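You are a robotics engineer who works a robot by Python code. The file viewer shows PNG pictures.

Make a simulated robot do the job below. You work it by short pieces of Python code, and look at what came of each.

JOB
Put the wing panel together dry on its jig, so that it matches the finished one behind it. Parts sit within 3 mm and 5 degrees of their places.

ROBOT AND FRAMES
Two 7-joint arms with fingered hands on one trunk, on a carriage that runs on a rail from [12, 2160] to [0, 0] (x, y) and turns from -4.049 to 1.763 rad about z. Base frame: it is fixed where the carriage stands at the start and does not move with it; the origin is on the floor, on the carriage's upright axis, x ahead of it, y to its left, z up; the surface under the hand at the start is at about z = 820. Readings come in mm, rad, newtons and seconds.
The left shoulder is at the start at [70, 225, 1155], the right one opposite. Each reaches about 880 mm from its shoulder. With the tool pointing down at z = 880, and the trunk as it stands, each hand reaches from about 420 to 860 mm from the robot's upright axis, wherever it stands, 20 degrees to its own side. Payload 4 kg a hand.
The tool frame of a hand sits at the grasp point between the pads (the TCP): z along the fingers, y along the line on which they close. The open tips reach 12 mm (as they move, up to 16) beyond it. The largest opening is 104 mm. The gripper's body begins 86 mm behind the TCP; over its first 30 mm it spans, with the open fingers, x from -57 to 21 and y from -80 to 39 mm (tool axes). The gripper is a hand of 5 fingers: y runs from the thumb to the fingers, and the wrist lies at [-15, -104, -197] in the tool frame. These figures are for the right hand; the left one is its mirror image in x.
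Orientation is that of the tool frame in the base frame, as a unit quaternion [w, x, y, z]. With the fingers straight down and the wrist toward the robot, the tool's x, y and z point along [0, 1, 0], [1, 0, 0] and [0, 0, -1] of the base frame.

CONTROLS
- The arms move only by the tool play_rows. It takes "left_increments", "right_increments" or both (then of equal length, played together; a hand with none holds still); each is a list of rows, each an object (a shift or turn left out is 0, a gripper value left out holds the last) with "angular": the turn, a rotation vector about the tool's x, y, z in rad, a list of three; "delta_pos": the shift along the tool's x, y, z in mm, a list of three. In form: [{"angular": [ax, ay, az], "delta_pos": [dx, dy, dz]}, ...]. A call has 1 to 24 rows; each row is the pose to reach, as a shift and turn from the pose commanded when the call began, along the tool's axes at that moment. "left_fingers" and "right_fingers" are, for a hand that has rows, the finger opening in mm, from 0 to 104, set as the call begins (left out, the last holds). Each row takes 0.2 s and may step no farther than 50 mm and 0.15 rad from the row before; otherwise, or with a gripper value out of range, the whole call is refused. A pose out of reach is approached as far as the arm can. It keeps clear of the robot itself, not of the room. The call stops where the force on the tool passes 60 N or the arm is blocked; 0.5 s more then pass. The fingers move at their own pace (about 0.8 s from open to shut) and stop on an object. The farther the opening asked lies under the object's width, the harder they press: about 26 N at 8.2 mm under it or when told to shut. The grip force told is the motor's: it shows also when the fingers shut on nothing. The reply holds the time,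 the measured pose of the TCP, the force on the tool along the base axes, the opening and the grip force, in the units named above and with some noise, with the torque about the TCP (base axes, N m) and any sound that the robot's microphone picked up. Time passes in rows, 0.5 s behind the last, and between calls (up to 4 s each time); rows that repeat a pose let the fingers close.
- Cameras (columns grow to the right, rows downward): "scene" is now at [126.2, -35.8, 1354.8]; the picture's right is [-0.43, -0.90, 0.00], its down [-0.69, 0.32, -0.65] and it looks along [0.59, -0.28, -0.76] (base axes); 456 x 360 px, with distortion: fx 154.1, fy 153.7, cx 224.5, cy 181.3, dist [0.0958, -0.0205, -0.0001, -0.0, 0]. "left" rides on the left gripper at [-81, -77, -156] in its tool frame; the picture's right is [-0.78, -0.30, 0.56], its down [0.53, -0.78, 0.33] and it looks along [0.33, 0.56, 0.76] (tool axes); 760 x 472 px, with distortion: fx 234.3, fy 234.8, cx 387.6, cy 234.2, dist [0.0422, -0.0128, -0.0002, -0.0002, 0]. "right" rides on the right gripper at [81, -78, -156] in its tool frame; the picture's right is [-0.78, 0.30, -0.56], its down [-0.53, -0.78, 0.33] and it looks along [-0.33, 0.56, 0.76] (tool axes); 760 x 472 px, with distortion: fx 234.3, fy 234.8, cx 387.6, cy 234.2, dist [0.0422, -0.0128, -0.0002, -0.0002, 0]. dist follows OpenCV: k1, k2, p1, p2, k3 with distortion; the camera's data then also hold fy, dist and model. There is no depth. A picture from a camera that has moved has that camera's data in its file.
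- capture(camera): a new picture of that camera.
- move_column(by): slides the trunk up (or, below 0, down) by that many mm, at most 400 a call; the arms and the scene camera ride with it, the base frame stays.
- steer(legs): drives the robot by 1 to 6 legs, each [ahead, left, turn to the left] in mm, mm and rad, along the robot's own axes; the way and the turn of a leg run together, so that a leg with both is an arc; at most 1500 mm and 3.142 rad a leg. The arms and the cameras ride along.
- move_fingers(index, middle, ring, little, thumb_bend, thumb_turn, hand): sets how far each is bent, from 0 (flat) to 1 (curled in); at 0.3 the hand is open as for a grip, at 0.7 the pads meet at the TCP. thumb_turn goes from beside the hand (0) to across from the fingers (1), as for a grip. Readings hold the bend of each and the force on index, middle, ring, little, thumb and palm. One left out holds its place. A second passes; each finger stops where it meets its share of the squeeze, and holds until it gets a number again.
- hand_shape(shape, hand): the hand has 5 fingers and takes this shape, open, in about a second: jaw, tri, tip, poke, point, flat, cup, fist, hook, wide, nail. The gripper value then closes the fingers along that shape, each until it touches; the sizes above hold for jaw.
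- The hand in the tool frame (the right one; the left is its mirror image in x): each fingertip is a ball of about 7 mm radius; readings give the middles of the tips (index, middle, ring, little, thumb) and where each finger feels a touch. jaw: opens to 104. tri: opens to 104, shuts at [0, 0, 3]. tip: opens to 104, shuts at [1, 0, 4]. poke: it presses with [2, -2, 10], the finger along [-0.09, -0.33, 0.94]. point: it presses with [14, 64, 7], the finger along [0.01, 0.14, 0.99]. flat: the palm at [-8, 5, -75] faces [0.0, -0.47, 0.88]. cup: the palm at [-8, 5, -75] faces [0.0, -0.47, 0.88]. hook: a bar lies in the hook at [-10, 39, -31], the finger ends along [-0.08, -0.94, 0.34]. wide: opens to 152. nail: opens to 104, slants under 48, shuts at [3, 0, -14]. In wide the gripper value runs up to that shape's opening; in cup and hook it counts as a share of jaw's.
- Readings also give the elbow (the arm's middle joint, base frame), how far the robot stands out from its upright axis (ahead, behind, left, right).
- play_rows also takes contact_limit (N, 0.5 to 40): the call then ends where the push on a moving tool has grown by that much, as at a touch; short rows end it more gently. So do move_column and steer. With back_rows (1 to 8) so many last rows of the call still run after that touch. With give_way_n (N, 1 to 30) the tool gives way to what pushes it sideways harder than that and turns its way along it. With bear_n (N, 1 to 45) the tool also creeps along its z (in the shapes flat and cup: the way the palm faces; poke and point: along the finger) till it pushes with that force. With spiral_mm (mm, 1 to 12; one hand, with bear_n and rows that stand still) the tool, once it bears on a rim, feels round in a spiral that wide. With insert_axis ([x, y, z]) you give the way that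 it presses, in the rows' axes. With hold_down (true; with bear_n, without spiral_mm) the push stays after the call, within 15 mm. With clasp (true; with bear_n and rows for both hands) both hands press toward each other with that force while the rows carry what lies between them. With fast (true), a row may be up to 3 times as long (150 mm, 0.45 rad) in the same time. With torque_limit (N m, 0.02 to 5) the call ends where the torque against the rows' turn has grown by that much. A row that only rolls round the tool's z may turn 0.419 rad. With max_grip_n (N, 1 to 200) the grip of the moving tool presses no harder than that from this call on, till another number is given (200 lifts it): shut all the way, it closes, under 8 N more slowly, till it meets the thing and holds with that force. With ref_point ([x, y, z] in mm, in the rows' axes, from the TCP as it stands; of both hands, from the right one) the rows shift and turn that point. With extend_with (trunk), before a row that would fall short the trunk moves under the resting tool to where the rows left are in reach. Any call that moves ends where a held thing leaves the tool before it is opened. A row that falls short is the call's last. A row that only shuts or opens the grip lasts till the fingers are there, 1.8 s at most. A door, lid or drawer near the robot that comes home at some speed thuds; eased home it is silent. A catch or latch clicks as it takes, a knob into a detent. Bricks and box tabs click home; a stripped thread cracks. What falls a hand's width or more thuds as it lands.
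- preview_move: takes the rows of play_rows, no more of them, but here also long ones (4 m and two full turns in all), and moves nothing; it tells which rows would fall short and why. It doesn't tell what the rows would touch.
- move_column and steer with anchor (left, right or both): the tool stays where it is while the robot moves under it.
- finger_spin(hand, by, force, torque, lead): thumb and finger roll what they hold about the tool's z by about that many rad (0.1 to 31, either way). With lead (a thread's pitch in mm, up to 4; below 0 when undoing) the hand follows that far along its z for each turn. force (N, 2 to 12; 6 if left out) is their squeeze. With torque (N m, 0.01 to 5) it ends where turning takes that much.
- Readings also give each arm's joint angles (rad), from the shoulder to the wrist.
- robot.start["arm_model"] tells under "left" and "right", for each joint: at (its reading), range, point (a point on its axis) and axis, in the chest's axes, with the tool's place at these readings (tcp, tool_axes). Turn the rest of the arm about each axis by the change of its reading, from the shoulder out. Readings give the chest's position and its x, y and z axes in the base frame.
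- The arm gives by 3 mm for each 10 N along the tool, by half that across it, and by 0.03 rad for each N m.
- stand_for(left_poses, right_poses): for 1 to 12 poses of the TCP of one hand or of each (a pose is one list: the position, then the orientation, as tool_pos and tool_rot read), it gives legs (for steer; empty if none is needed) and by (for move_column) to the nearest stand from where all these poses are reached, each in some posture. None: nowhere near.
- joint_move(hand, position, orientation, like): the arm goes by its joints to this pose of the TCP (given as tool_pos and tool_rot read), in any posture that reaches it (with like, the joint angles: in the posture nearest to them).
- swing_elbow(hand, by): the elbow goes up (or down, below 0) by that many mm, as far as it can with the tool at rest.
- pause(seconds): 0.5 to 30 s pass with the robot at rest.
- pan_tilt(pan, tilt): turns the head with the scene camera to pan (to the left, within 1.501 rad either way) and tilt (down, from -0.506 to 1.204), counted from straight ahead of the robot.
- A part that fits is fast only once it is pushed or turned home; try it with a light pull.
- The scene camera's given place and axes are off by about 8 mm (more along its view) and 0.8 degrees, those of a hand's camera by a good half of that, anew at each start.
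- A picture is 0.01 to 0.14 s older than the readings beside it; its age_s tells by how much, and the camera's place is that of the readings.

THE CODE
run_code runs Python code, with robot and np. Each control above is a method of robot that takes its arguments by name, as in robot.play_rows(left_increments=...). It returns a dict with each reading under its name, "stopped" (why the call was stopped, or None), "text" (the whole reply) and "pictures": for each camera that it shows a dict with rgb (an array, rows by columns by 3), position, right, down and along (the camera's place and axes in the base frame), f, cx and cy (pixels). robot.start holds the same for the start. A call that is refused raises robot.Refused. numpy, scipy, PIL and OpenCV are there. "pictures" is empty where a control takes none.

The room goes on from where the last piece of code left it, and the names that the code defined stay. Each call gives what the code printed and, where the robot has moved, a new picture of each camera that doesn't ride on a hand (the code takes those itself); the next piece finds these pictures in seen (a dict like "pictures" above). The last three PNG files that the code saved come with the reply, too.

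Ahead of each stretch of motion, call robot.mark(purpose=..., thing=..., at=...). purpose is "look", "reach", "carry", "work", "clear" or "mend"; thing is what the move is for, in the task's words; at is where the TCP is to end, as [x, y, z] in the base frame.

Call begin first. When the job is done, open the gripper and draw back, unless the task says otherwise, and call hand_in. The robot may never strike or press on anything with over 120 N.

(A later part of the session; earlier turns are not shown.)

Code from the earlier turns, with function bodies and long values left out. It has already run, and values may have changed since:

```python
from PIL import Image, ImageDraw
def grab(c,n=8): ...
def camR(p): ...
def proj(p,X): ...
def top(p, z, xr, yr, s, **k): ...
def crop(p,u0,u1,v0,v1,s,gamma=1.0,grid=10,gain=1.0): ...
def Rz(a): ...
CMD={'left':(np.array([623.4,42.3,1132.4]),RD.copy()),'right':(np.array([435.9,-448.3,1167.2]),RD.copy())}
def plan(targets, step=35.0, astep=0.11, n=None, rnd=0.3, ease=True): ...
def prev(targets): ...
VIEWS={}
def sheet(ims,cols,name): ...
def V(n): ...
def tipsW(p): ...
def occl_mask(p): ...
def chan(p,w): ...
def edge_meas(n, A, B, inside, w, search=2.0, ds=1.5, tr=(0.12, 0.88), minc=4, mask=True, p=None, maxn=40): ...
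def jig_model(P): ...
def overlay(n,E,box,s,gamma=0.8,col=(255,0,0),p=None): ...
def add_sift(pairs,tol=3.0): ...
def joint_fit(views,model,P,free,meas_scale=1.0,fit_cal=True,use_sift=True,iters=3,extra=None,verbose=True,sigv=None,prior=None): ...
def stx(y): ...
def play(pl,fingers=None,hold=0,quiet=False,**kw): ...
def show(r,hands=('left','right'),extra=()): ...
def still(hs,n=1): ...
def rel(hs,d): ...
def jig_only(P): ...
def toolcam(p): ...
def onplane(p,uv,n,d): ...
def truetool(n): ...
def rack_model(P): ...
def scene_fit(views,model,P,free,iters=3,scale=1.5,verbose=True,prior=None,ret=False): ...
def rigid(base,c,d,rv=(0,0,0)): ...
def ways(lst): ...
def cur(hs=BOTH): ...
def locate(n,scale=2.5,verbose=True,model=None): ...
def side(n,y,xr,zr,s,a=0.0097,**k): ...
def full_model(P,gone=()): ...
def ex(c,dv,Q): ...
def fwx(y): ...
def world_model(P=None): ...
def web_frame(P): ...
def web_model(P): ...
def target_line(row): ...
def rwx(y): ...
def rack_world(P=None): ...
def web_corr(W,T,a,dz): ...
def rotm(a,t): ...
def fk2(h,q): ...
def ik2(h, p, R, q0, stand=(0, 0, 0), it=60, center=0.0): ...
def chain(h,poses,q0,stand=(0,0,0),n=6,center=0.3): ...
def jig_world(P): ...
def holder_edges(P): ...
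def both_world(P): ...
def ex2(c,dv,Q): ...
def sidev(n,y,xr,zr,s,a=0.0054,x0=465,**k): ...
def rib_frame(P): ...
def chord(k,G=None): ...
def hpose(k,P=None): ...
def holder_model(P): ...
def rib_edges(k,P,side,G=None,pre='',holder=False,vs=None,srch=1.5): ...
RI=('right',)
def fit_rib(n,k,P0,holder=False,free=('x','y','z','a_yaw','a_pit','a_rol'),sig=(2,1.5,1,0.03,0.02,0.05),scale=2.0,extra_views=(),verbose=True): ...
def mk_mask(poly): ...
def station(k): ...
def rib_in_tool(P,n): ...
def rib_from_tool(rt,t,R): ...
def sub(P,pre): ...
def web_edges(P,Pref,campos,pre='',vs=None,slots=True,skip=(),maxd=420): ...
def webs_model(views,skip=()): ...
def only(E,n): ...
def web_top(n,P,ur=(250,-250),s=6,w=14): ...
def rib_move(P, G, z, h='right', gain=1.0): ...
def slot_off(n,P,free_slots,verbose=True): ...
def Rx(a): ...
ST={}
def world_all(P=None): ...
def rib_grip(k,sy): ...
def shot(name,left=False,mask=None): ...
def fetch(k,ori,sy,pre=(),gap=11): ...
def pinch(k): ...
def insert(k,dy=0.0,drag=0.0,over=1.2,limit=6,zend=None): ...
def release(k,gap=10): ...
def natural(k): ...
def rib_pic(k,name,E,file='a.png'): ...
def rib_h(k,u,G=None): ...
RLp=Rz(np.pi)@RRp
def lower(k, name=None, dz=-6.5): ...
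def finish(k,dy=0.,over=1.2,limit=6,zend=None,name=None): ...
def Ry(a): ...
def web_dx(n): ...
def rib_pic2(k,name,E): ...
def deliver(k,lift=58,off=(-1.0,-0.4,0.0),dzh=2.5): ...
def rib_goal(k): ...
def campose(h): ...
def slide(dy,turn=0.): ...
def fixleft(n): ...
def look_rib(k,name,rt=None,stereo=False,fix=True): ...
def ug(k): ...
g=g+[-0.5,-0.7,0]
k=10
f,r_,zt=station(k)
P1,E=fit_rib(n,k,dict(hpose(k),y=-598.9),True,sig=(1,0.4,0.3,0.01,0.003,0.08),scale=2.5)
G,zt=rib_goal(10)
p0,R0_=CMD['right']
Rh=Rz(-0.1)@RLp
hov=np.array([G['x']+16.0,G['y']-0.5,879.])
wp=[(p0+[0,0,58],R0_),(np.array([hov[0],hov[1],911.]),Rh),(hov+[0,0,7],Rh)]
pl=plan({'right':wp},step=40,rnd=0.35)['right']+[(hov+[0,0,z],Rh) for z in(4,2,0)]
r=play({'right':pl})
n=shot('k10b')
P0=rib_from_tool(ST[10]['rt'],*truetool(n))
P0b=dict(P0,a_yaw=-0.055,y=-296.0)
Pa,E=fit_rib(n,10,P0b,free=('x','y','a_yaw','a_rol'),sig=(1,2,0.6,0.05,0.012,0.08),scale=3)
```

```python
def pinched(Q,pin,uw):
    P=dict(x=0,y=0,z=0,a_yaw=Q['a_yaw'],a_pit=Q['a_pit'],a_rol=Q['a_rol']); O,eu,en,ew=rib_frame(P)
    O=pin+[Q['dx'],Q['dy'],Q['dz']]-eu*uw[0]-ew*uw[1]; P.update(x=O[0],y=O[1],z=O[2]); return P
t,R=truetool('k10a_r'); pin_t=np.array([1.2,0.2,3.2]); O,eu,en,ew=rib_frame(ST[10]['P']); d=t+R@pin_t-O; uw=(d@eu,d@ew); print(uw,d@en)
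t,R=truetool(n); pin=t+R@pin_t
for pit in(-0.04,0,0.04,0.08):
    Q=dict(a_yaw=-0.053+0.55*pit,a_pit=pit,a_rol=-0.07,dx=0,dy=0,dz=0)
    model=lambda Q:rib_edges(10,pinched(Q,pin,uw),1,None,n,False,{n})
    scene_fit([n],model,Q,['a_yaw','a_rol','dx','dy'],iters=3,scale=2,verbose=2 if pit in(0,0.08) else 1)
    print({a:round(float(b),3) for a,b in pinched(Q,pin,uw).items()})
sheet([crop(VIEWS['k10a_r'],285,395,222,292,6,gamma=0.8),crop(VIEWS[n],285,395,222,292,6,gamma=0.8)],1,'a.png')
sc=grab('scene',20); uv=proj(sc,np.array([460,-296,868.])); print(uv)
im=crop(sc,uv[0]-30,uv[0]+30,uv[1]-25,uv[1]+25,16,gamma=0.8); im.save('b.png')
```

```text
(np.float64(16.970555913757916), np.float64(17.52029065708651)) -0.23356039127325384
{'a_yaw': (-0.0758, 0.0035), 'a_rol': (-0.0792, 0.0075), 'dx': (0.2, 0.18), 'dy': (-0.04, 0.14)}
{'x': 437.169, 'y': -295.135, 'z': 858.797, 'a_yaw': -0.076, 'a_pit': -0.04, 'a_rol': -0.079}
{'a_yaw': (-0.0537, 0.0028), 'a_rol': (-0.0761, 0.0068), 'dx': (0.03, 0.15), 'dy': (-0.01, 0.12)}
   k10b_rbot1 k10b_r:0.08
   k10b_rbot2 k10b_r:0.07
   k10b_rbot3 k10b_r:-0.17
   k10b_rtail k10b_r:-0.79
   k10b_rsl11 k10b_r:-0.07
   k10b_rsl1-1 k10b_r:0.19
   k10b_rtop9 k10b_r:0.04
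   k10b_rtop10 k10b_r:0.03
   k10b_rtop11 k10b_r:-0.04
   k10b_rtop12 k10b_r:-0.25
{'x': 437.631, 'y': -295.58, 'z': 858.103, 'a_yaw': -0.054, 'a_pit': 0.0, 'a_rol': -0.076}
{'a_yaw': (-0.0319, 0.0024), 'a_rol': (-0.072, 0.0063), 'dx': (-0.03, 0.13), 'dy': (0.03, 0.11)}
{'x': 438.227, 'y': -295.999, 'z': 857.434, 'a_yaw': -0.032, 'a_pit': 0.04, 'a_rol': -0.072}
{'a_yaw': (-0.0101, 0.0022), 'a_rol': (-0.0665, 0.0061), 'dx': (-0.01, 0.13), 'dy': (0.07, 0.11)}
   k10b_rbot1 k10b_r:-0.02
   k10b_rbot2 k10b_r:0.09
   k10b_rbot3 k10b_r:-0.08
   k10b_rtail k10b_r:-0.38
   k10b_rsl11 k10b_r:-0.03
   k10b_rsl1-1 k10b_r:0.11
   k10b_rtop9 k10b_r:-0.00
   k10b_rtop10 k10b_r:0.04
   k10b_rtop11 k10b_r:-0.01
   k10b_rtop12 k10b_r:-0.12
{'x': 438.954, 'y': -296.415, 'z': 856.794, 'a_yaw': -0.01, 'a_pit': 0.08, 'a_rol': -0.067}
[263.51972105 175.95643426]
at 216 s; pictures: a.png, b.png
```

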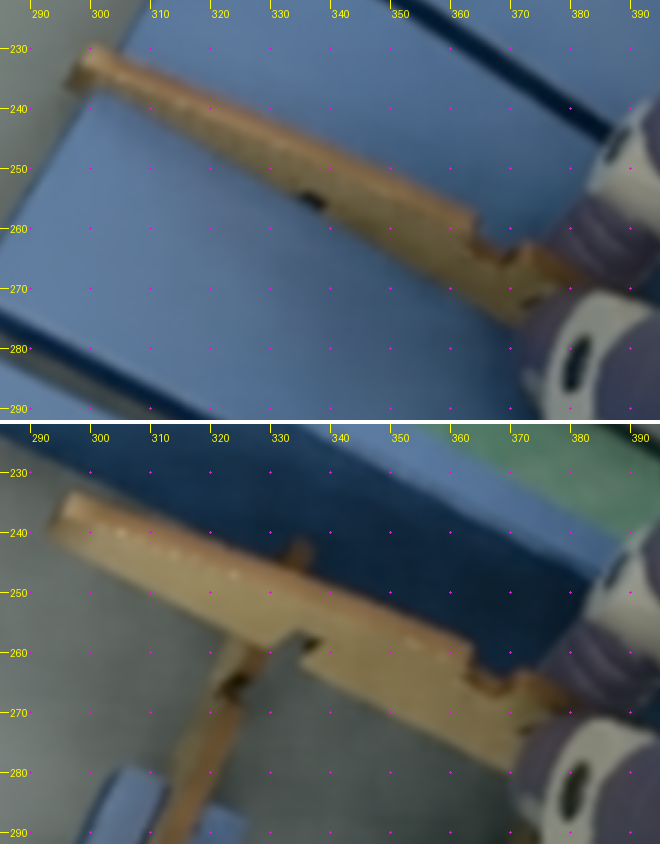

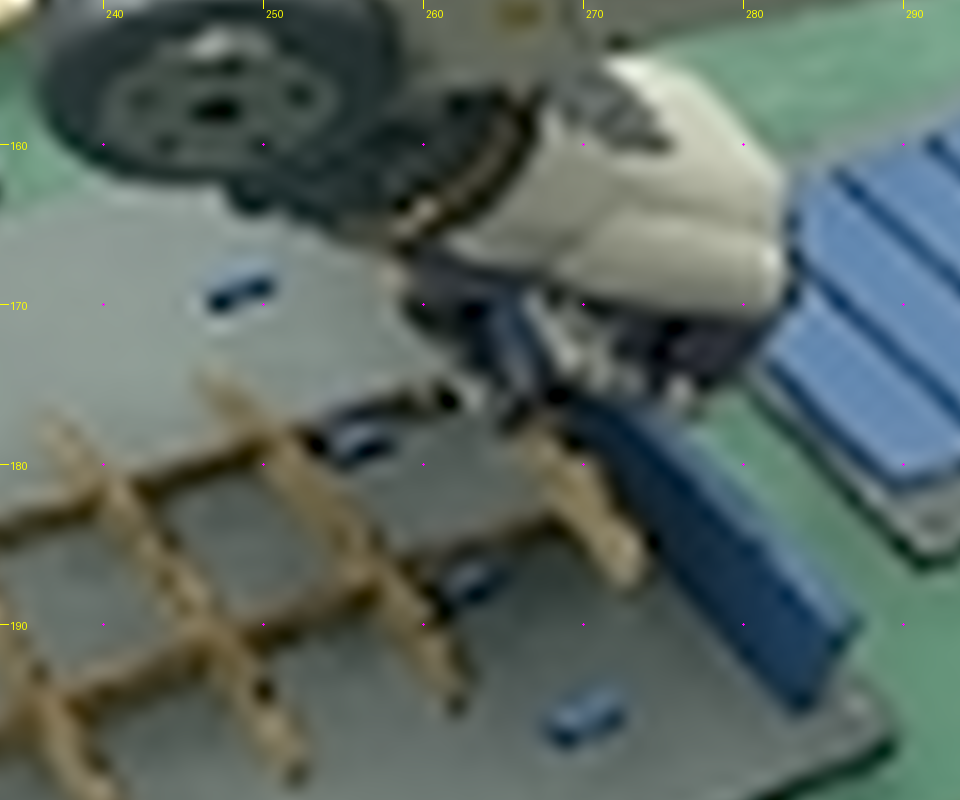

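```python
Q=dict(a_yaw=-0.045,a_pit=0.015,a_rol=-0.074,dx=0,dy=0,dz=0); P=pinched(Q,pin,uw); ST[10].update(Pb=P,nb=n)
G,zt=rib_goal(10); G['x']+=0.15; G['y']+=0.2
a=rib_move(P,G,zt+2.0); b=rib_move(P,G,zt-5.5); print(a[0],b[0])
r=prev({'right':[a,b,rib_move(P,G,833.5)]}); assert 'short' not in r['text']
pl=plan({'right':[a]},n=3,ease=False)['right']+[((a[0]+b[0])/2,b[1]),b]
r=play({'right':pl},contact_limit=5); print(r['right_joint angles'])
E=look_rib(10,'k10m',rib_in_tool(P,n)); rib_pic(10,'k10m',E)
crop(V('k10m_r'),285,395,222,302,10,gamma=0.8).save('b.png')
```

```text
[ 454.8006387  -295.22337348  872.86322192] [ 454.8006387  -295.22337348  865.36322192]
every row is in reach
right fingertips at the last pose, as now bent (base frame): [[457.0, -302.0, 851.0], [448.0, -284.0, 913.0], [432.0, -280.0, 918.0], [420.0, -276.0, 924.0], [456.0, -289.0, 851.0]]
t 217.1 stopped: None
  right [455.7, -295.0, 865.8] cmd [ 454.8 -295.2  865.4] rot [-0.002  0.002  0.002] F [0.4, 0.4, -0.1] T [-0.02, 0.0, 0.01] gap 1.4 grip 7.8 ff [6.6, 0.1, 0.0, 0.0, 6.6, 0.0]
  * right_touch [[2.1, 1.1, 2.8], None, None, None, [1.1, -1.6, 3.3]]
[1.724, 0.916, -2.119, 1.977, -1.977, 1.88, -0.429]
k10m right cam in tool [  80.5  -77.4 -155. ] cam-cmd [  81.4  -78.1 -155.2] [ 0.6725 -0.6738 -2.5009]
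k10m_r dv [ 0.6  0.3 -0.5] [ 2.1 -1.7  1. ] tool [ 454.13 -295.27  865.64] -cmd [-0.67 -0.05  0.28] [-0.0012  0.0055  0.0044] edges 23 med 0.15
pred {'x': 438.152, 'y': -295.823, 'z': 845.075, 'a_yaw': -0.009, 'a_pit': -0.006, 'a_rol': -0.004}
{'x': (438.04, 0.18), 'y': (-296.01, 0.15), 'a_yaw': (-0.005, 0.0023), 'a_rol': (0.005, 0.0065)}
rib  {'x': 438.041, 'y': -296.01, 'z': 845.075, 'a_yaw': -0.005, 'a_pit': -0.006, 'a_rol': 0.005}
goal {'x': 438.065, 'y': -296.378, 'z': 834.689, 'a_yaw': -0.012, 'a_pit': 0.0, 'a_rol': 0.0} web top 850.0
at 217 s; pictures: scene, a.png, b.png
```

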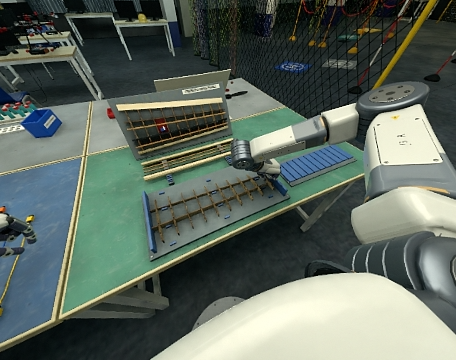

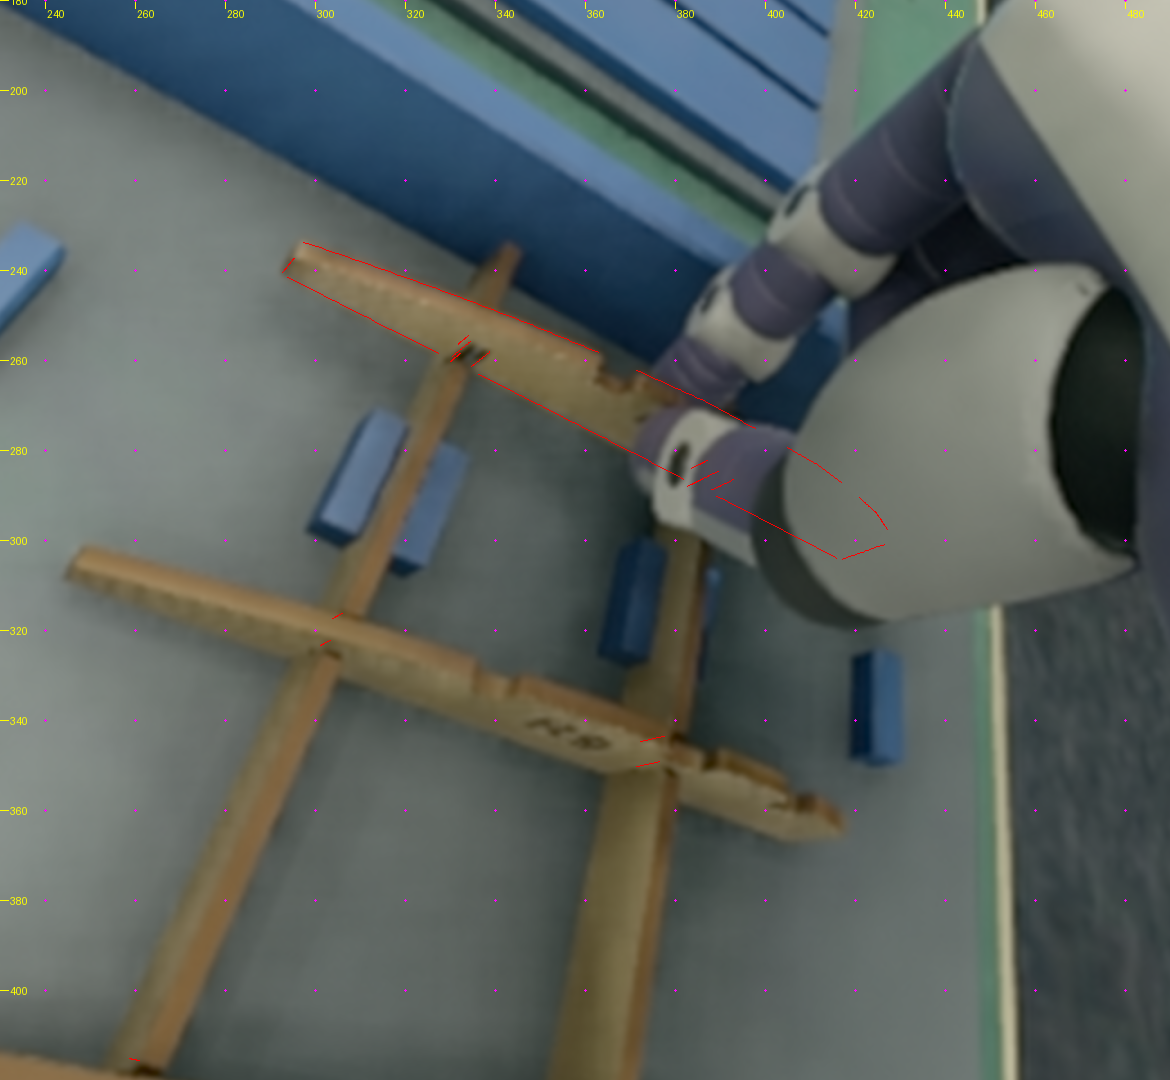

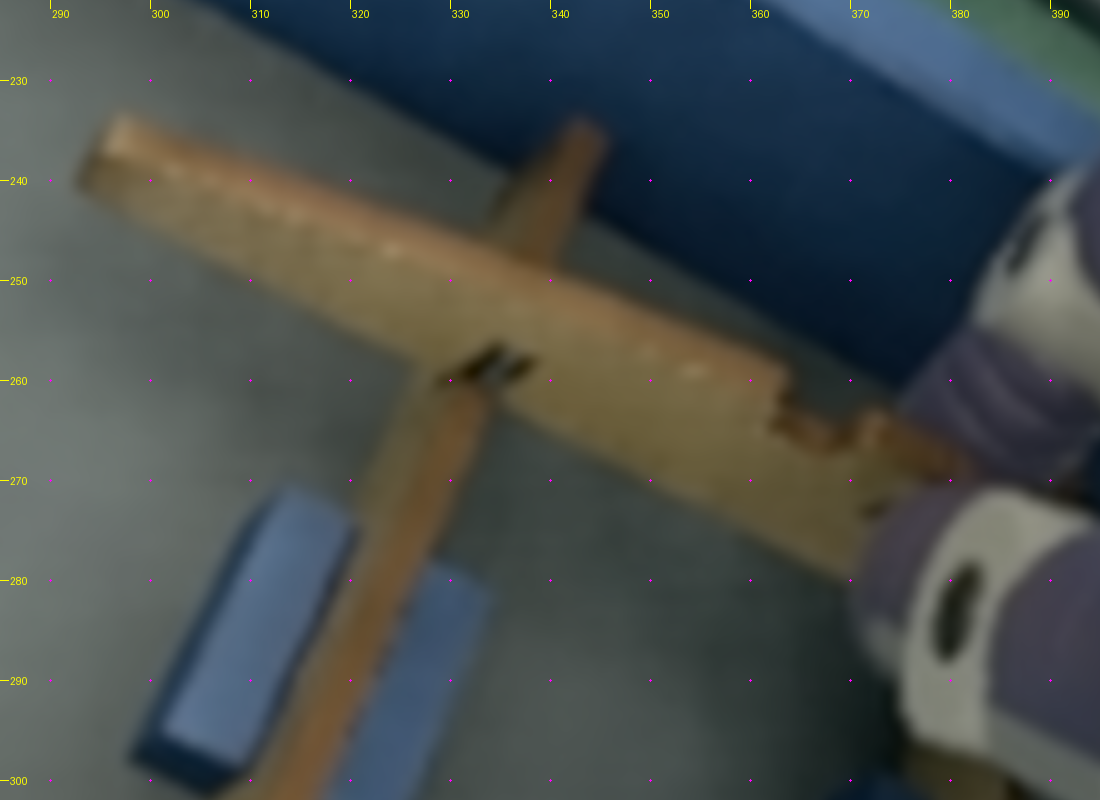

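```python
P=ST[10]['Pb']; G,zt=rib_goal(10); G.update(y=-296.15,x=P['x'],a_yaw=-0.010)
a=rib_move(P,G,P['z']-1.5); b=rib_move(P,G,834.2); print((a[0]-CMD['right'][0]).round(1))
robot.mark(purpose='carry',thing='rib 10',at=list(map(float,b[0])))
r=play({'right':[a]+[(a[0]+(b[0]-a[0])*f_,b[1]) for f_ in np.linspace(0,1,5)[1:]]},hold=1,contact_limit=4)
E=look_rib(10,'k10c',rib_in_tool(P,ST[10]['nb'])); rib_pic(10,'k10c',E)
crop(V('k10c_r'),285,395,222,302,10,gamma=0.8).save('b.png')
```

```text
[-0.1 -0.3 -1.4]
t 218.6 stopped: None
  right [455.0, -295.2, 855.3] cmd [ 454.7 -295.5  854.6] rot [-0.002 -0.004  0.   ] F [-0.2, -0.7, 0.9] T [0.01, 0.04, -0.05] gap 1.4 grip 7.6 ff [6.7, 0.1, 0.1, 0.0, 6.5, 0.0]
  * right_touch [[1.8, 1.3, 2.5], None, None, None, [1.4, -1.1, 2.9]]
k10c right cam in tool [  81.   -77.8 -154.1] cam-cmd [  80.7  -78.2 -155.1] [ 0.6707 -0.6727 -2.5101]
k10c_r dv [ 0.7 -0.5 -0.7] [ 0.1 -1.   2.5] tool [ 454.02 -295.49  854.9 ] -cmd [-0.65  0.06  0.3 ] [-0.0013  0.0001  0.0001] edges 21 med 0.12
pred {'x': 438.169, 'y': -295.981, 'z': 834.145, 'a_yaw': -0.014, 'a_pit': 0.005, 'a_rol': 0.0}
{'x': (438.77, 0.12), 'y': (-296.1, 0.15), 'a_yaw': (-0.0151, 0.0024), 'a_rol': (0.02, 0.0066)}
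rib  {'x': 438.77, 'y': -296.103, 'z': 834.145, 'a_yaw': -0.015, 'a_pit': 0.005, 'a_rol': 0.02}
goal {'x': 438.065, 'y': -296.378, 'z': 834.689, 'a_yaw': -0.012, 'a_pit': 0.0, 'a_rol': 0.0} web top 850.0
at 219 s; pictures: scene, a.png, b.png
```

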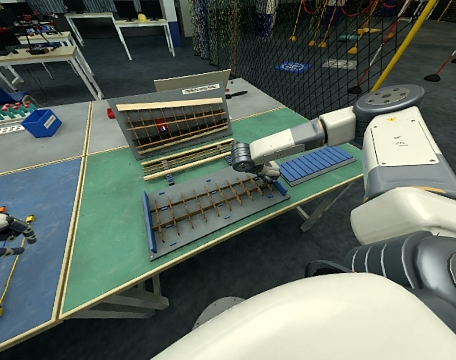

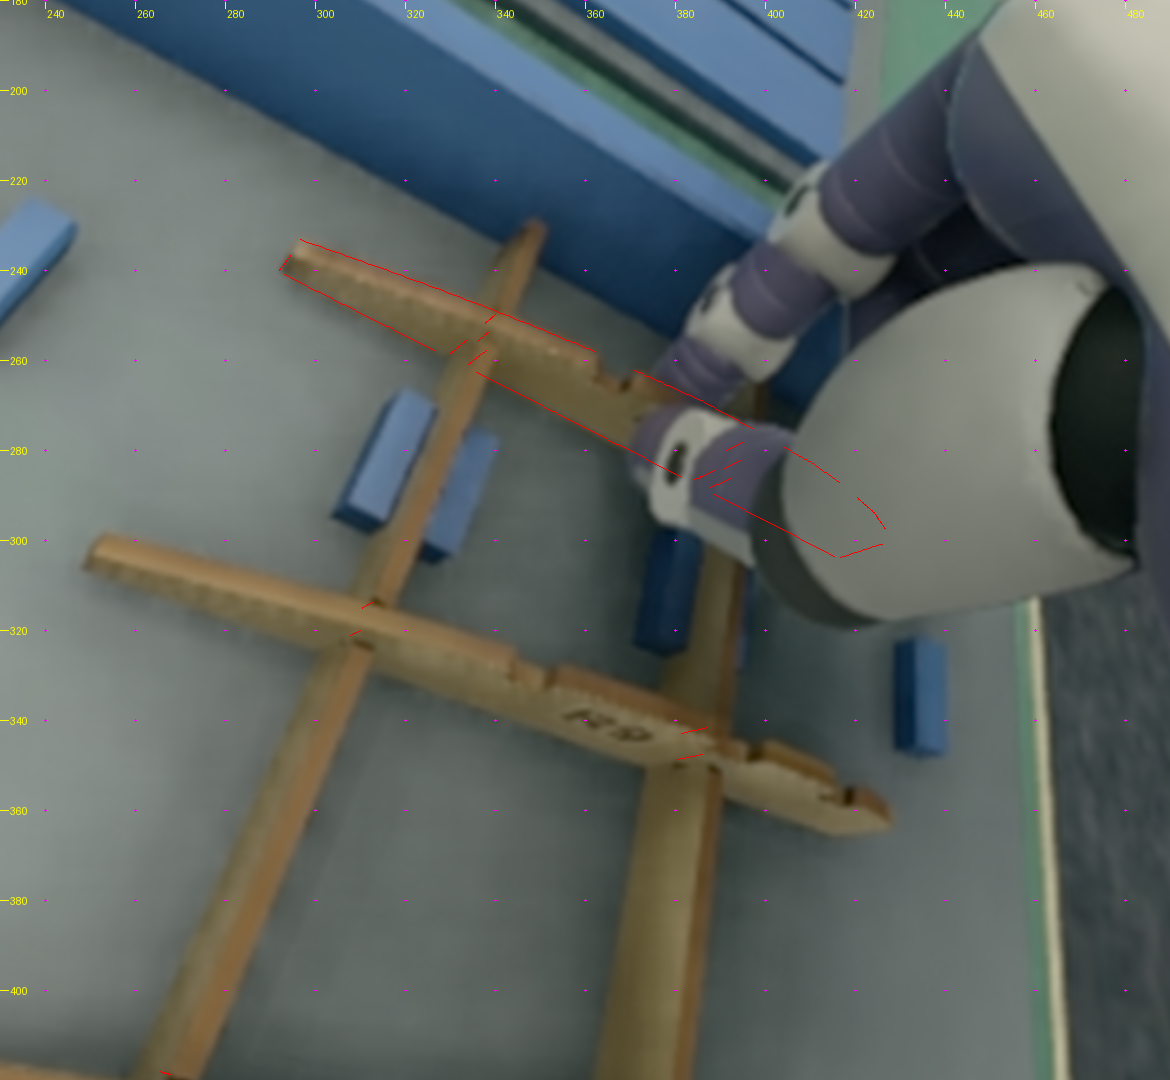

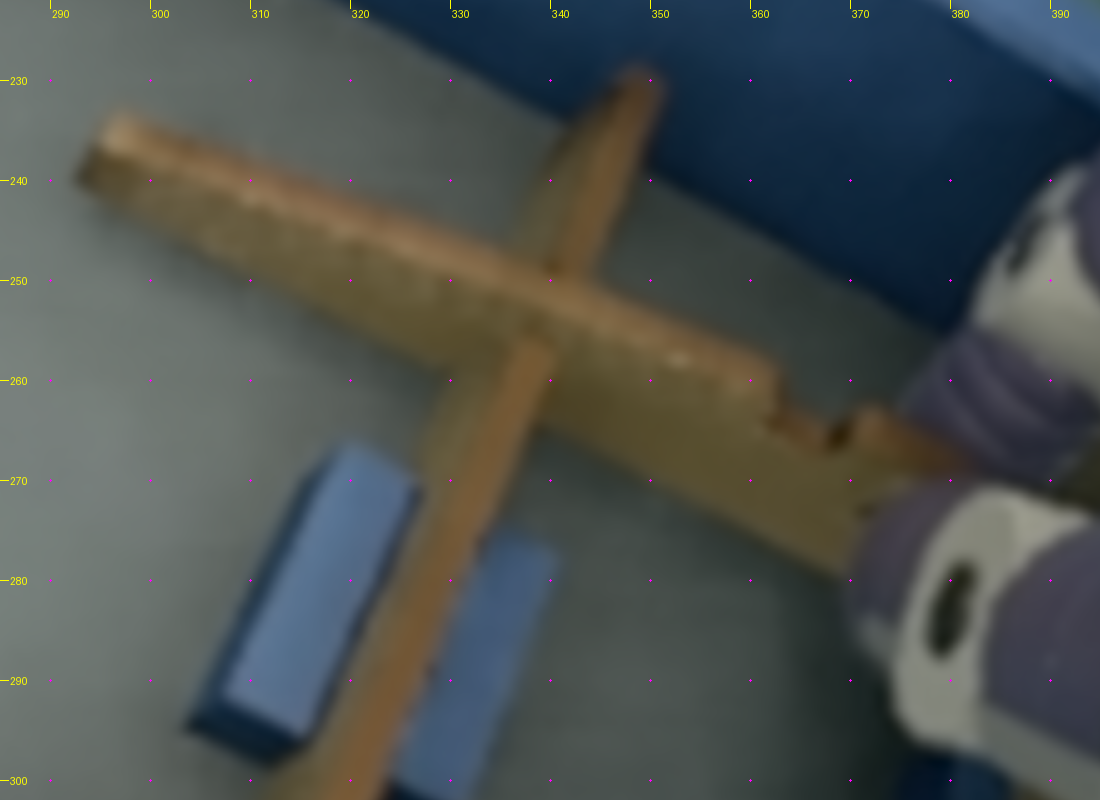

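```python
def visible(X,margin=8):
    out=[]
    for n in VIEWS:
        p=V(n); c=camR(p)@(np.array(X,float)-p['position'])
        if c[2]<20 or (c[0]**2+c[1]**2)/c[2]**2>3.9: continue
        uv=proj(p,np.array(X,float))
        if margin<uv[0]<760-margin and margin<uv[1]<472-margin and occl_mask(VIEWS[n])[int(uv[1]),int(uv[0])]>0: out.append((n,int(np.linalg.norm(c)),uv.round(0).tolist(),p['position'].round(0).tolist()))
    return sorted(out,key=lambda t:t[1])
vt=visible([620,-610,826]); vs_=visible([710,-465,835])
for v in vt[:14]: print('tray',v)
for v in vs_[:14]: print('servo',v)
ims=[]
for n,d,uv,_ in vt[:9]:
    im=top(V(n),825,(570,670),(-660,-560),4.2,gamma=0.8); ImageDraw.Draw(im).text((150,30),n); ims.append(im)
sheet(ims,3,'a.png')
ims=[]
for n,d,uv,_ in vs_[:9]:
    im=crop(V(n),uv[0]-30,uv[0]+30,uv[1]-30,uv[1]+30,7,gamma=0.8); ImageDraw.Draw(im).text((150,30),n); ims.append(im)
sheet(ims,3,'b.png')
```

```text
tray ('k2a_r', 193, [64.0, 233.0], [540.0, -577.0, 999.0])
tray ('k6a_r', 199, [114.0, 178.0], [535.0, -543.0, 993.0])
tray ('k10a_r', 212, [158.0, 142.0], [532.0, -510.0, 992.0])
tray ('k10h_r', 223, [166.0, 155.0], [534.0, -508.0, 1005.0])
tray ('k7a_r', 289, [490.0, 448.0], [384.0, -621.0, 993.0])
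tray ('k3a_r', 293, [484.0, 400.0], [386.0, -659.0, 997.0])
tray ('k10b_r', 448, [306.0, 37.0], [539.0, -215.0, 1022.0])
tray ('k10c_r', 448, [314.0, 37.0], [539.0, -202.0, 991.0])
tray ('k10m_r', 452, [313.0, 46.0], [540.0, -200.0, 1001.0])
tray ('k8m_r', 536, [349.0, 18.0], [538.0, -111.0, 1007.0])
tray ('k8c_r', 536, [354.0, 15.0], [536.0, -108.0, 996.0])
tray ('k8b_r', 544, [354.0, 30.0], [533.0, -108.0, 1018.0])
tray ('k6m_r', 633, [373.0, 13.0], [537.0, -11.0, 1014.0])
tray ('k6b_r', 641, [372.0, 23.0], [537.0, -6.0, 1024.0])
servo ('k4a_r', 367, [546.0, 414.0], [385.0, -519.0, 997.0])
servo ('r0_r', 415, [487.0, 351.0], [388.0, -569.0, 1076.0])
servo ('s_r', 604, [350.0, 209.0], [357.0, -371.0, 1317.0])
at 219 s; pictures: a.png, b.png
```

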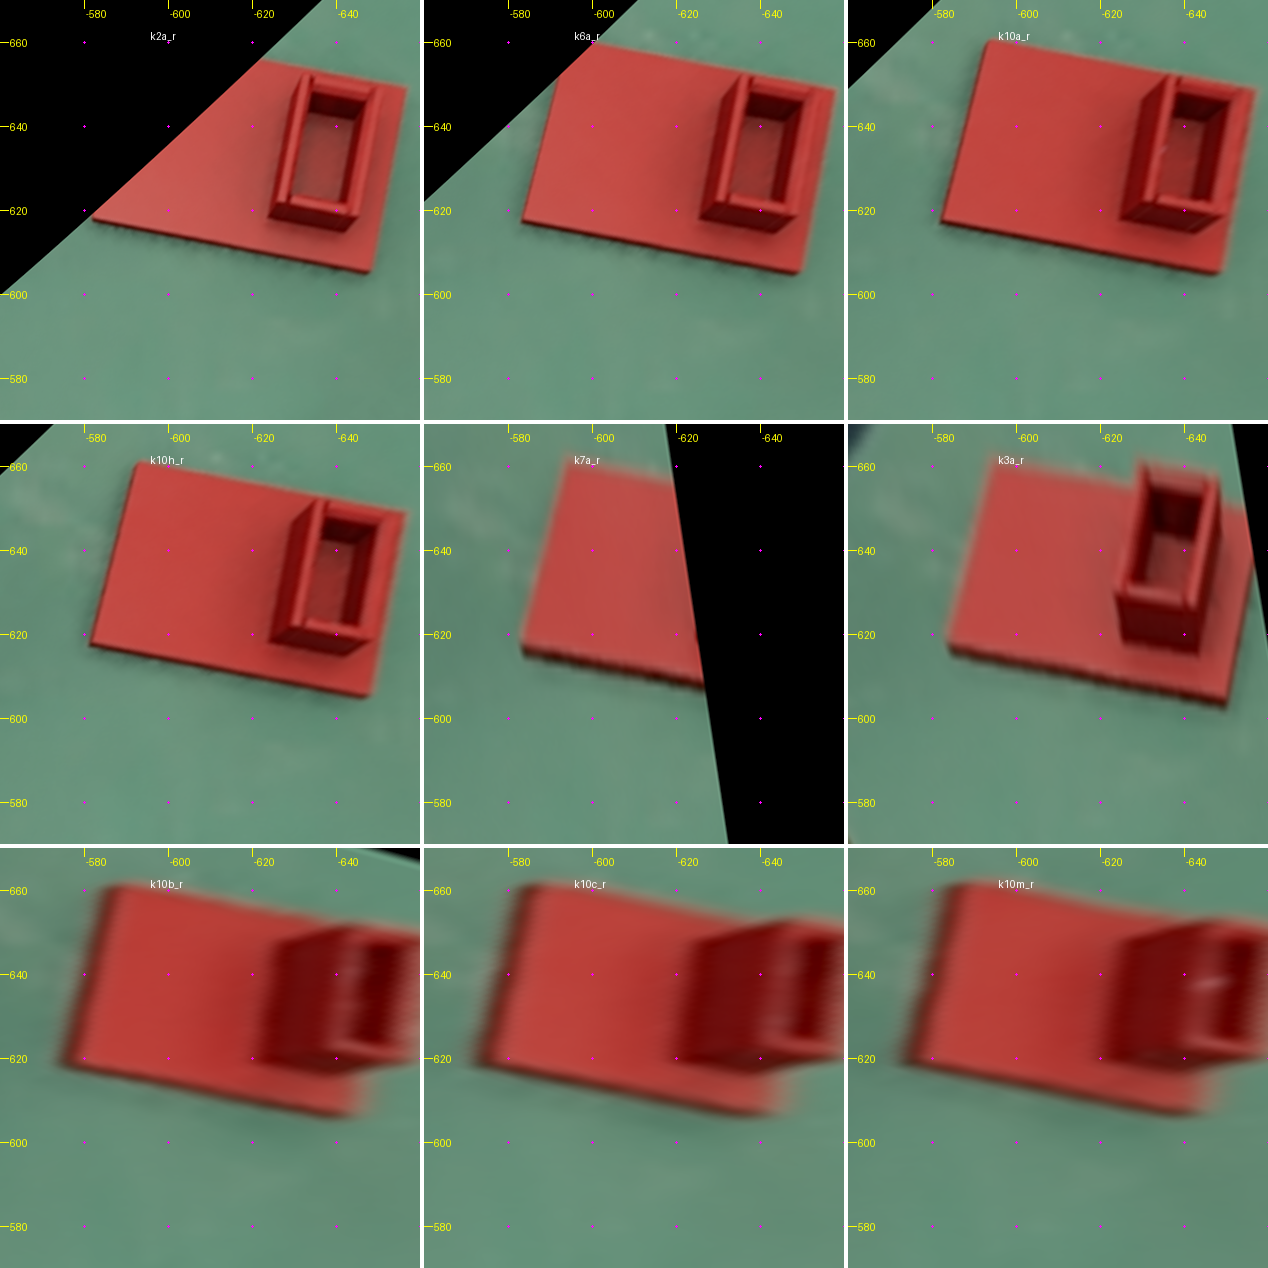

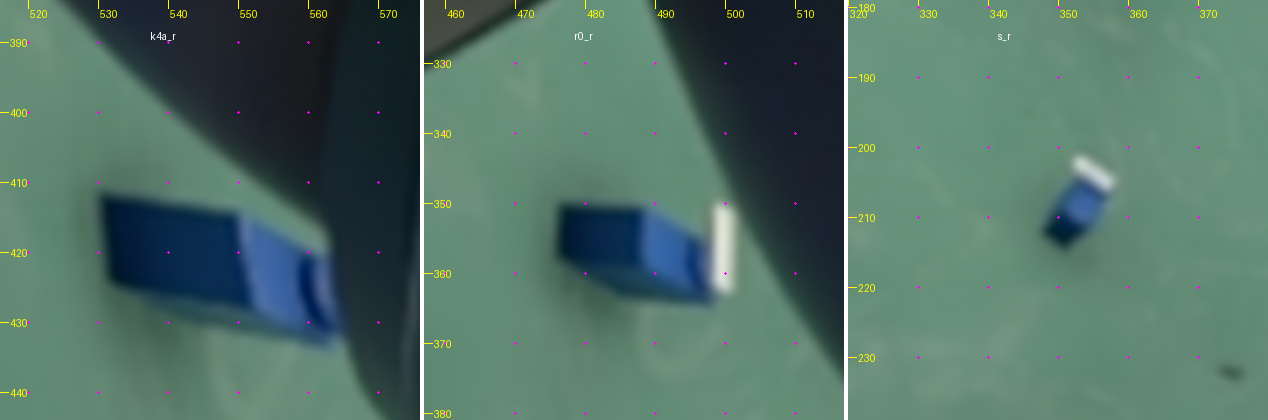

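```python
WR=(1,-1,0)
def tray_frame(P):
    e1=np.array([np.cos(P['a_yaw']),np.sin(P['a_yaw']),P.get('a_p',0.)]); e1/=np.linalg.norm(e1)
    e2=np.array([-np.sin(P['a_yaw']),np.cos(P['a_yaw']),P.get('a_r',0.)]); e2-=e1*(e2@e1); e2/=np.linalg.norm(e2)
    return np.array([P['x'],P['y'],P['z']]),e1,e2,np.cross(e1,e2)
def box_edges(E,pre,O,ax,lo,hi,cam,vs,wout,wface,srch=1.5,bottom=True,inner=True,win=None):
    e1,e2,e3=ax; X=lambda a,b,c:O+e1*a+e2*b+e3*c; cl=[(cam-O)@e for e in ax]
    for i in(0,1):
        j=1-i
        for s,v in((-1,lo[i]),(1,hi[i])):
            def seg(z):
                a=[0,0,z];b=[0,0,z]; a[i]=b[i]=v; a[j]=lo[j]; b[j]=hi[j]; return X(*a),X(*b)
            seen=(cl[i]-v)*s>0
            if seen:
                if abs(cl[i]-v)/max(cl[2],1)*(hi[2]-lo[2])>1.2:
                    if bottom: E[f'{pre}b{i}{s}']=(*seg(lo[2]),-ax[i]*s,wout,srch,vs)
                    if inner: E[f'{pre}n{i}{s}']=(*seg(hi[2]),-ax[i]*s,wface,srch,vs)
            else: E[f'{pre}t{i}{s}']=(*seg(hi[2]),-ax[i]*s,win or wout,srch,vs)
def tray_model(views,pos=None):
    pos={n:V(n)['position'] for n in views}
    def m(P):
        E={}; O,*ax=tray_frame(P)
        for n in views:
            box_edges(E,n+'P',O,ax,(-P['L']/2,-P['W']/2,0),(P['L']/2,P['W']/2,P['t']),pos[n],{n},WR,(1,0,0),bottom=False)
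            Eb={}
            box_edges(Eb,n+'R',O,ax,(P['pc']-P['pa']/2,P['pv']-P['pb']/2,P['t']),(P['pc']+P['pa']/2,P['pv']+P['pb']/2,P['h']),pos[n],{n},(-1,0,0),(1,0,0))
            E.update({a:b for a,b in Eb.items() if 'Rt' not in a})
        return E
    return m
TP=dict(x=633.,y=-619.,z=822.,a_yaw=1.38,L=66.,W=44.,t=3.,pc=-17.5,pv=0.,pa=18.,pb=29.5,h=834.-822)
tv=['k6a_r','k10a_r','k10h_r','k2a_r','k3a_r','k10c_r','k10b_r']; m=tray_model(tv)
scene_fit(tv,m,TP,['x','y','z','a_yaw','L','W','pc','pv','pa','pb','h'],iters=4,scale=2.5)
ims=[]
for n in tv[:6]:
    uv=proj(V(n),np.array([TP['x'],TP['y'],826.])); s=40 if n in('k10c_r','k3a_r') else 70
    ims.append(overlay(n,only(m(TP),n),(uv[0]-s,uv[0]+s,uv[1]-s,uv[1]+s),210/s))
sheet(ims,3,'a.png')
vv=visible([930,40,900]); print(vv[:12])
```

```text
Traceback (most recent call last):
  File "code111", line 33, in <module>
    scene_fit(tv,m,TP,['x','y','z','a_yaw','L','W','pc','pv','pa','pb','h'],iters=4,scale=2.5)
    ~~~~~~~~~^^^^^^^^^^^^^^^^^^^^^^^^^^^^^^^^^^^^^^^^^^^^^^^^^^^^^^^^^^^^^^^^^^^^^^^^^^^^^^^^^
  File "code25", line 53, in scene_fit
    s=least_squares(f,[P[k] for k in free],loss='cauchy',f_scale=0.7,x_scale='jac',max_nfev=15); P.update(zip(free,s.x))
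  File "code25", line 48, in f
    A,B=E[m['k']][:2]; res.append(((proj(pv[m['n']],A+(B-A)*m['t'][:,None])-m['uv'])*m['N']).sum(1))
        ~^^^^^^^^
KeyError: 'k6a_rRb01'
at 219 s; pictures: none, as the robot has not moved
```

```python
def box_all(E,pre,O,ax,lo,hi):
    X=lambda a,b,c:O+ax[0]*a+ax[1]*b+ax[2]*c
    for i in(0,1):
        j=1-i
        for s,v in((-1,lo[i]),(1,hi[i])):
            for t,z in(('b',lo[2]),('t',hi[2])):
                a=[0,0,z];b=[0,0,z]; a[i]=b[i]=v; a[j]=lo[j]; b[j]=hi[j]; E[f'{pre}{t}{i}{s}']=(X(*a),X(*b),-ax[i]*s)
def box_seen(O,ax,lo,hi,cam):
    cl=[(cam-O)@e for e in ax]
    return {(i,s):(cl[i]-v)*s/max(cl[2],1)*(hi[2]-lo[2]) for i in(0,1) for s,v in((-1,lo[i]),(1,hi[i]))}
def tray_boxes(P): return {'P':((-P['L']/2,-P['W']/2,0),(P['L']/2,P['W']/2,P['t'])),'R':((P['pc']-P['pa']/2,P['pv']-P['pb']/2,P['t']),(P['pc']+P['pa']/2,P['pv']+P['pb']/2,P['h']))}
def tray_model(views,ref,wout=WR,rim=True):
    O,*ax=tray_frame(ref); use={}
    for n in views:
        cam=V(n)['position']
        for b,(lo,hi) in tray_boxes(ref).items():
            for (i,s),w in box_seen(O,ax,lo,hi,cam).items():
                if b=='P':
                    if w<=0.3: use[n,f'Pt{i}{s}']=wout
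                    elif w>1.2: use[n,f'Pt{i}{s}']=(1,0,0)
                elif rim and w>2.5: use[n,f'Rb{i}{s}']=(-1,0,0); use[n,f'Rt{i}{s}']=(1,0,0)
    def m(P):
        O,*ax=tray_frame(P); B={}
        for b,(lo,hi) in tray_boxes(P).items(): box_all(B,b,O,ax,lo,hi)
        return {n+k:B[k]+(w,1.5,{n}) for (n,k),w in use.items()}
    return m
TP=dict(x=633.,y=-619.,z=822.,a_yaw=1.38,L=66.,W=44.,t=3.,pc=-17.5,pv=0.,pa=18.,pb=29.5,h=12.)
m=tray_model(tv,TP)
scene_fit(tv,m,TP,['x','y','z','a_yaw','L','W','pc','pv','pa','pb','h'],iters=4,scale=2.5)
ims=[]
for n in tv[:6]:
    uv=proj(V(n),np.array([TP['x'],TP['y'],826.])); s=40 if n in('k10c_r','k3a_r') else 70
    ims.append(overlay(n,only(m(TP),n),(uv[0]-s,uv[0]+s,uv[1]-s,uv[1]+s),210/s))
sheet(ims,3,'a.png')
vv=visible([930,40,900]); print(vv[:12])
```

```text
{'x': (633.99, 0.06), 'y': (-617.71, 0.22), 'z': (821.98, 0.12), 'a_yaw': (1.3808, 0.0014), 'L': (71.21, 0.36), 'W': (44.68, 0.06), 'pc': (-19.12, 0.22), 'pv': (14.13, 8.94), 'pa': (19.18, 0.2), 'pb': (0.85, 17.88), 'h': (11.66, 0.08)}
[('p1_l', 284, [348.0, 70.0], [661.0, 16.0, 987.0]), ('v2_l', 356, [333.0, 50.0], [592.0, 11.0, 1010.0]), ('w0_l', 359, [375.0, 78.0], [607.0, 32.0, 1058.0]), ('v1_l', 365, [348.0, 70.0], [592.0, 11.0, 1036.0]), ('w2_l', 381, [355.0, 30.0], [568.0, 44.0, 1021.0]), ('w1_l', 390, [366.0, 45.0], [565.0, 45.0, 1041.0]), ('h2_l', 481, [352.0, 21.0], [471.0, 10.0, 1042.0]), ('g2_l', 481, [350.0, 17.0], [470.0, 11.0, 1036.0]), ('h1_l', 506, [388.0, 65.0], [475.0, 20.0, 1122.0]), ('h1_r', 513, [345.0, 14.0], [481.0, -98.0, 1110.0]), ('v5_l', 517, [311.0, 31.0], [424.0, 17.0, 1006.0]), ('v4_l', 519, [317.0, 38.0], [425.0, 17.0, 1019.0])]
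at 219 s; pictures: a.png
```

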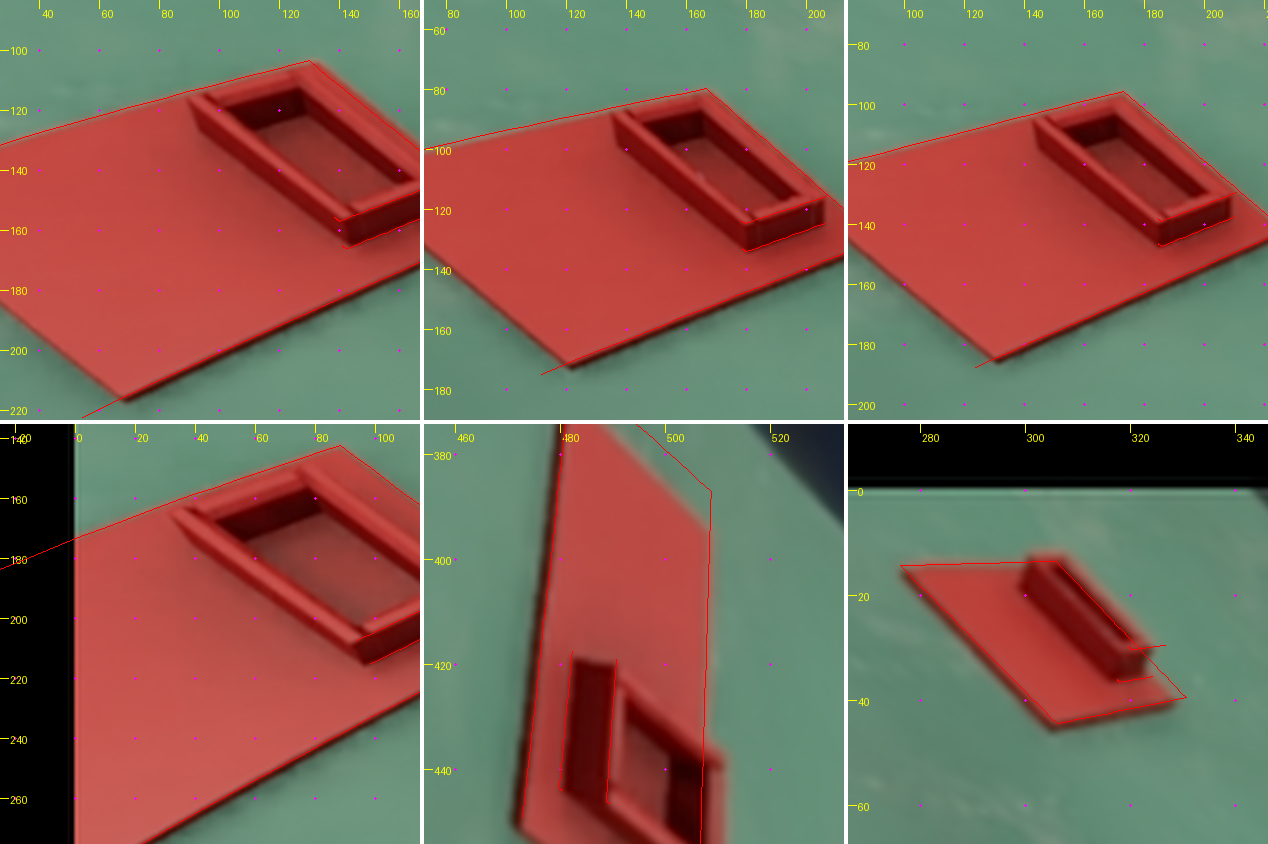

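```python
def tray_pts(P):
    O,e1,e2,e3=tray_frame(P); B={}
    X=lambda a,b,c:O+e1*a+e2*b+e3*c; L=P['L']/2; W=P['W']/2; s=P['sl']*W
    for t,z in(('b',0),('t',P['t'])):
        B[f'P{t}0-1']=(X(-L,-W,z),X(-L,W,z),e1); B[f'P{t}01']=(X(L-s,-W,z),X(L+s,W,z),-e1)
        B[f'P{t}1-1']=(X(-L,-W,z),X(L-s,-W,z),e2); B[f'P{t}11']=(X(-L,W,z),X(L+s,W,z),-e2)
    box_all(B,'R',O,(e1,e2,e3),*tray_boxes(P)['R']); return B
def tray_model(views,ref,wout=WR,rim=True,skip=()):
    O,*ax=tray_frame(ref); use={}
    for n in views:
        cam=V(n)['position']
        for b,(lo,hi) in tray_boxes(ref).items():
            for (i,s),w in box_seen(O,ax,lo,hi,cam).items():
                if b=='P':
                    if w<=0.3: use[n,f'Pt{i}{s}']=wout
                    elif w>1.0: use[n,f'Pt{i}{s}']=(1,0,0); use[n,f'Pb{i}{s}']=(0,-1,0)
                elif rim and w>2.5: use[n,f'Rb{i}{s}']=(-1,0,0); use[n,f'Rt{i}{s}']=(-1,0,0)
    def m(P):
        B=tray_pts(P); E={}
        for (n,k),w in use.items():
            if k in skip or n+k in skip: continue
            A_,B_,d=B[k]
            if k[0]=='R': d=np.array([0,0,1. if k[1]=='b' else -1.])
            E[n+k]=(A_,B_,d,w,1.5,{n})
        return E
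    return m
TP=dict(x=633.3,y=-619.8,z=822.,a_yaw=1.381,L=66.4,W=44.7,t=3.,pc=-15.9,pv=0.,pa=17.5,pb=29.,h=11.7,sl=0.06)
m=tray_model(tv,TP,skip=('k10c_rPt0-1','k10b_rPt0-1'))
scene_fit(tv,m,TP,['x','y','z','a_yaw','L','W','sl','t','pc','pb','h'],iters=4,scale=1.6,verbose=2)
ims=[]
for n in tv[:6]:
    uv=proj(V(n),np.array([TP['x'],TP['y'],826.])); s=40 if n in('k10c_r','k3a_r') else 80
    ims.append(overlay(n,{a:b+(0,0,{n}) for a,b in tray_pts(TP).items() if a[1]=='t' or a[0]=='R'},(uv[0]-s,uv[0]+s,uv[1]-s,uv[1]+s),230/s,col=(255,255,0)))
sheet(ims,3,'a.png')
ims=[]
for n in('w0_l','p1_l','v1_l','h1_l'):
    p=V(n); R_=VIEWS[n]['rgb']; red=(R_[...,0]>2.2*R_[...,1])&(R_[...,0]>60); red[200:]=False; vv,uu=np.nonzero(red); u,v=np.median(uu),np.median(vv); print(n,u,v)
    ims.append(crop(p,u-50,u+50,max(v-40,0),max(v-40,0)+100,6,gamma=0.7))
sheet(ims,2,'b.png')
```

```text
{'x': (634.03, 0.06), 'y': (-617.9, 0.17), 'z': (822.58, 0.11), 'a_yaw': (1.3799, 0.0011), 'L': (70.95, 0.29), 'W': (44.7, 0.05), 'sl': (0.06, 0.02), 't': (2.3, 0.07), 'pc': (-17.78, 0.18), 'pb': (29.13, 0.1), 'h': (11.01, 0.1)}
   k6a_rPt1-1 k6a_r:0.02
   k6a_rPt11 k6a_r:0.06
   k6a_rPb11 k6a_r:0.22
   k6a_rRb11 k6a_r:0.12
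   k6a_rRt11 k6a_r:-0.16
   k10a_rPt0-1 k10a_r:-0.59
   k10a_rPt1-1 k10a_r:0.53
   k10a_rPt11 k10a_r:-0.33
   k10a_rPb11 k10a_r:-0.20
   k10a_rRb01 k10a_r:0.38
   k10a_rRt01 k10a_r:-0.24
   k10a_rRb11 k10a_r:-0.28
   k10a_rRt11 k10a_r:0.24
   k10h_rPt0-1 k10h_r:0.12
   k10h_rPt1-1 k10h_r:0.08
   k10h_rPt11 k10h_r:-0.08
   k10h_rPb11 k10h_r:-0.10
   k10h_rRb01 k10h_r:-0.46
   k10h_rRt01 k10h_r:0.64
   k10h_rRb11 k10h_r:-0.09
   k10h_rRt11 k10h_r:0.10
   k2a_rPt0-1 k2a_r:0.09
   k2a_rPt1-1 k2a_r:-0.38
   k2a_rPt11 k2a_r:0.08
   k2a_rPb11 k2a_r:0.17
   k2a_rRb11 k2a_r:-0.02
   k2a_rRt11 k2a_r:-0.08
   k3a_rPt1-1 k3a_r:-0.39
   k3a_rPt11 k3a_r:-0.10
   k3a_rPb11 k3a_r:0.01
   k3a_rRb11 k3a_r:0.28
   k3a_rRt11 k3a_r:0.00
   k10c_rPt01 k10c_r:-0.32
   k10c_rPb01 k10c_r:-0.29
   k10c_rPt1-1 k10c_r:-0.10
   k10c_rPt11 k10c_r:0.17
   k10c_rPb11 k10c_r:-0.11
   k10c_rRb11 k10c_r:0.32
   k10c_rRt11 k10c_r:-0.07
   k10b_rPt01 k10b_r:0.19
   k10b_rPb01 k10b_r:0.20
   k10b_rPt1-1 k10b_r:-0.12
   k10b_rPt11 k10b_r:0.24
   k10b_rPb11 k10b_r:-0.08
   k10b_rRb01 k10b_r:-1.22
   k10b_rRb11 k10b_r:0.22
   k10b_rRt11 k10b_r:-0.12
w0_l 356.0 32.0
p1_l 313.0 21.0
v1_l 325.0 23.0
h1_l 375.0 32.5
at 219 s; pictures: a.png, b.png
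```

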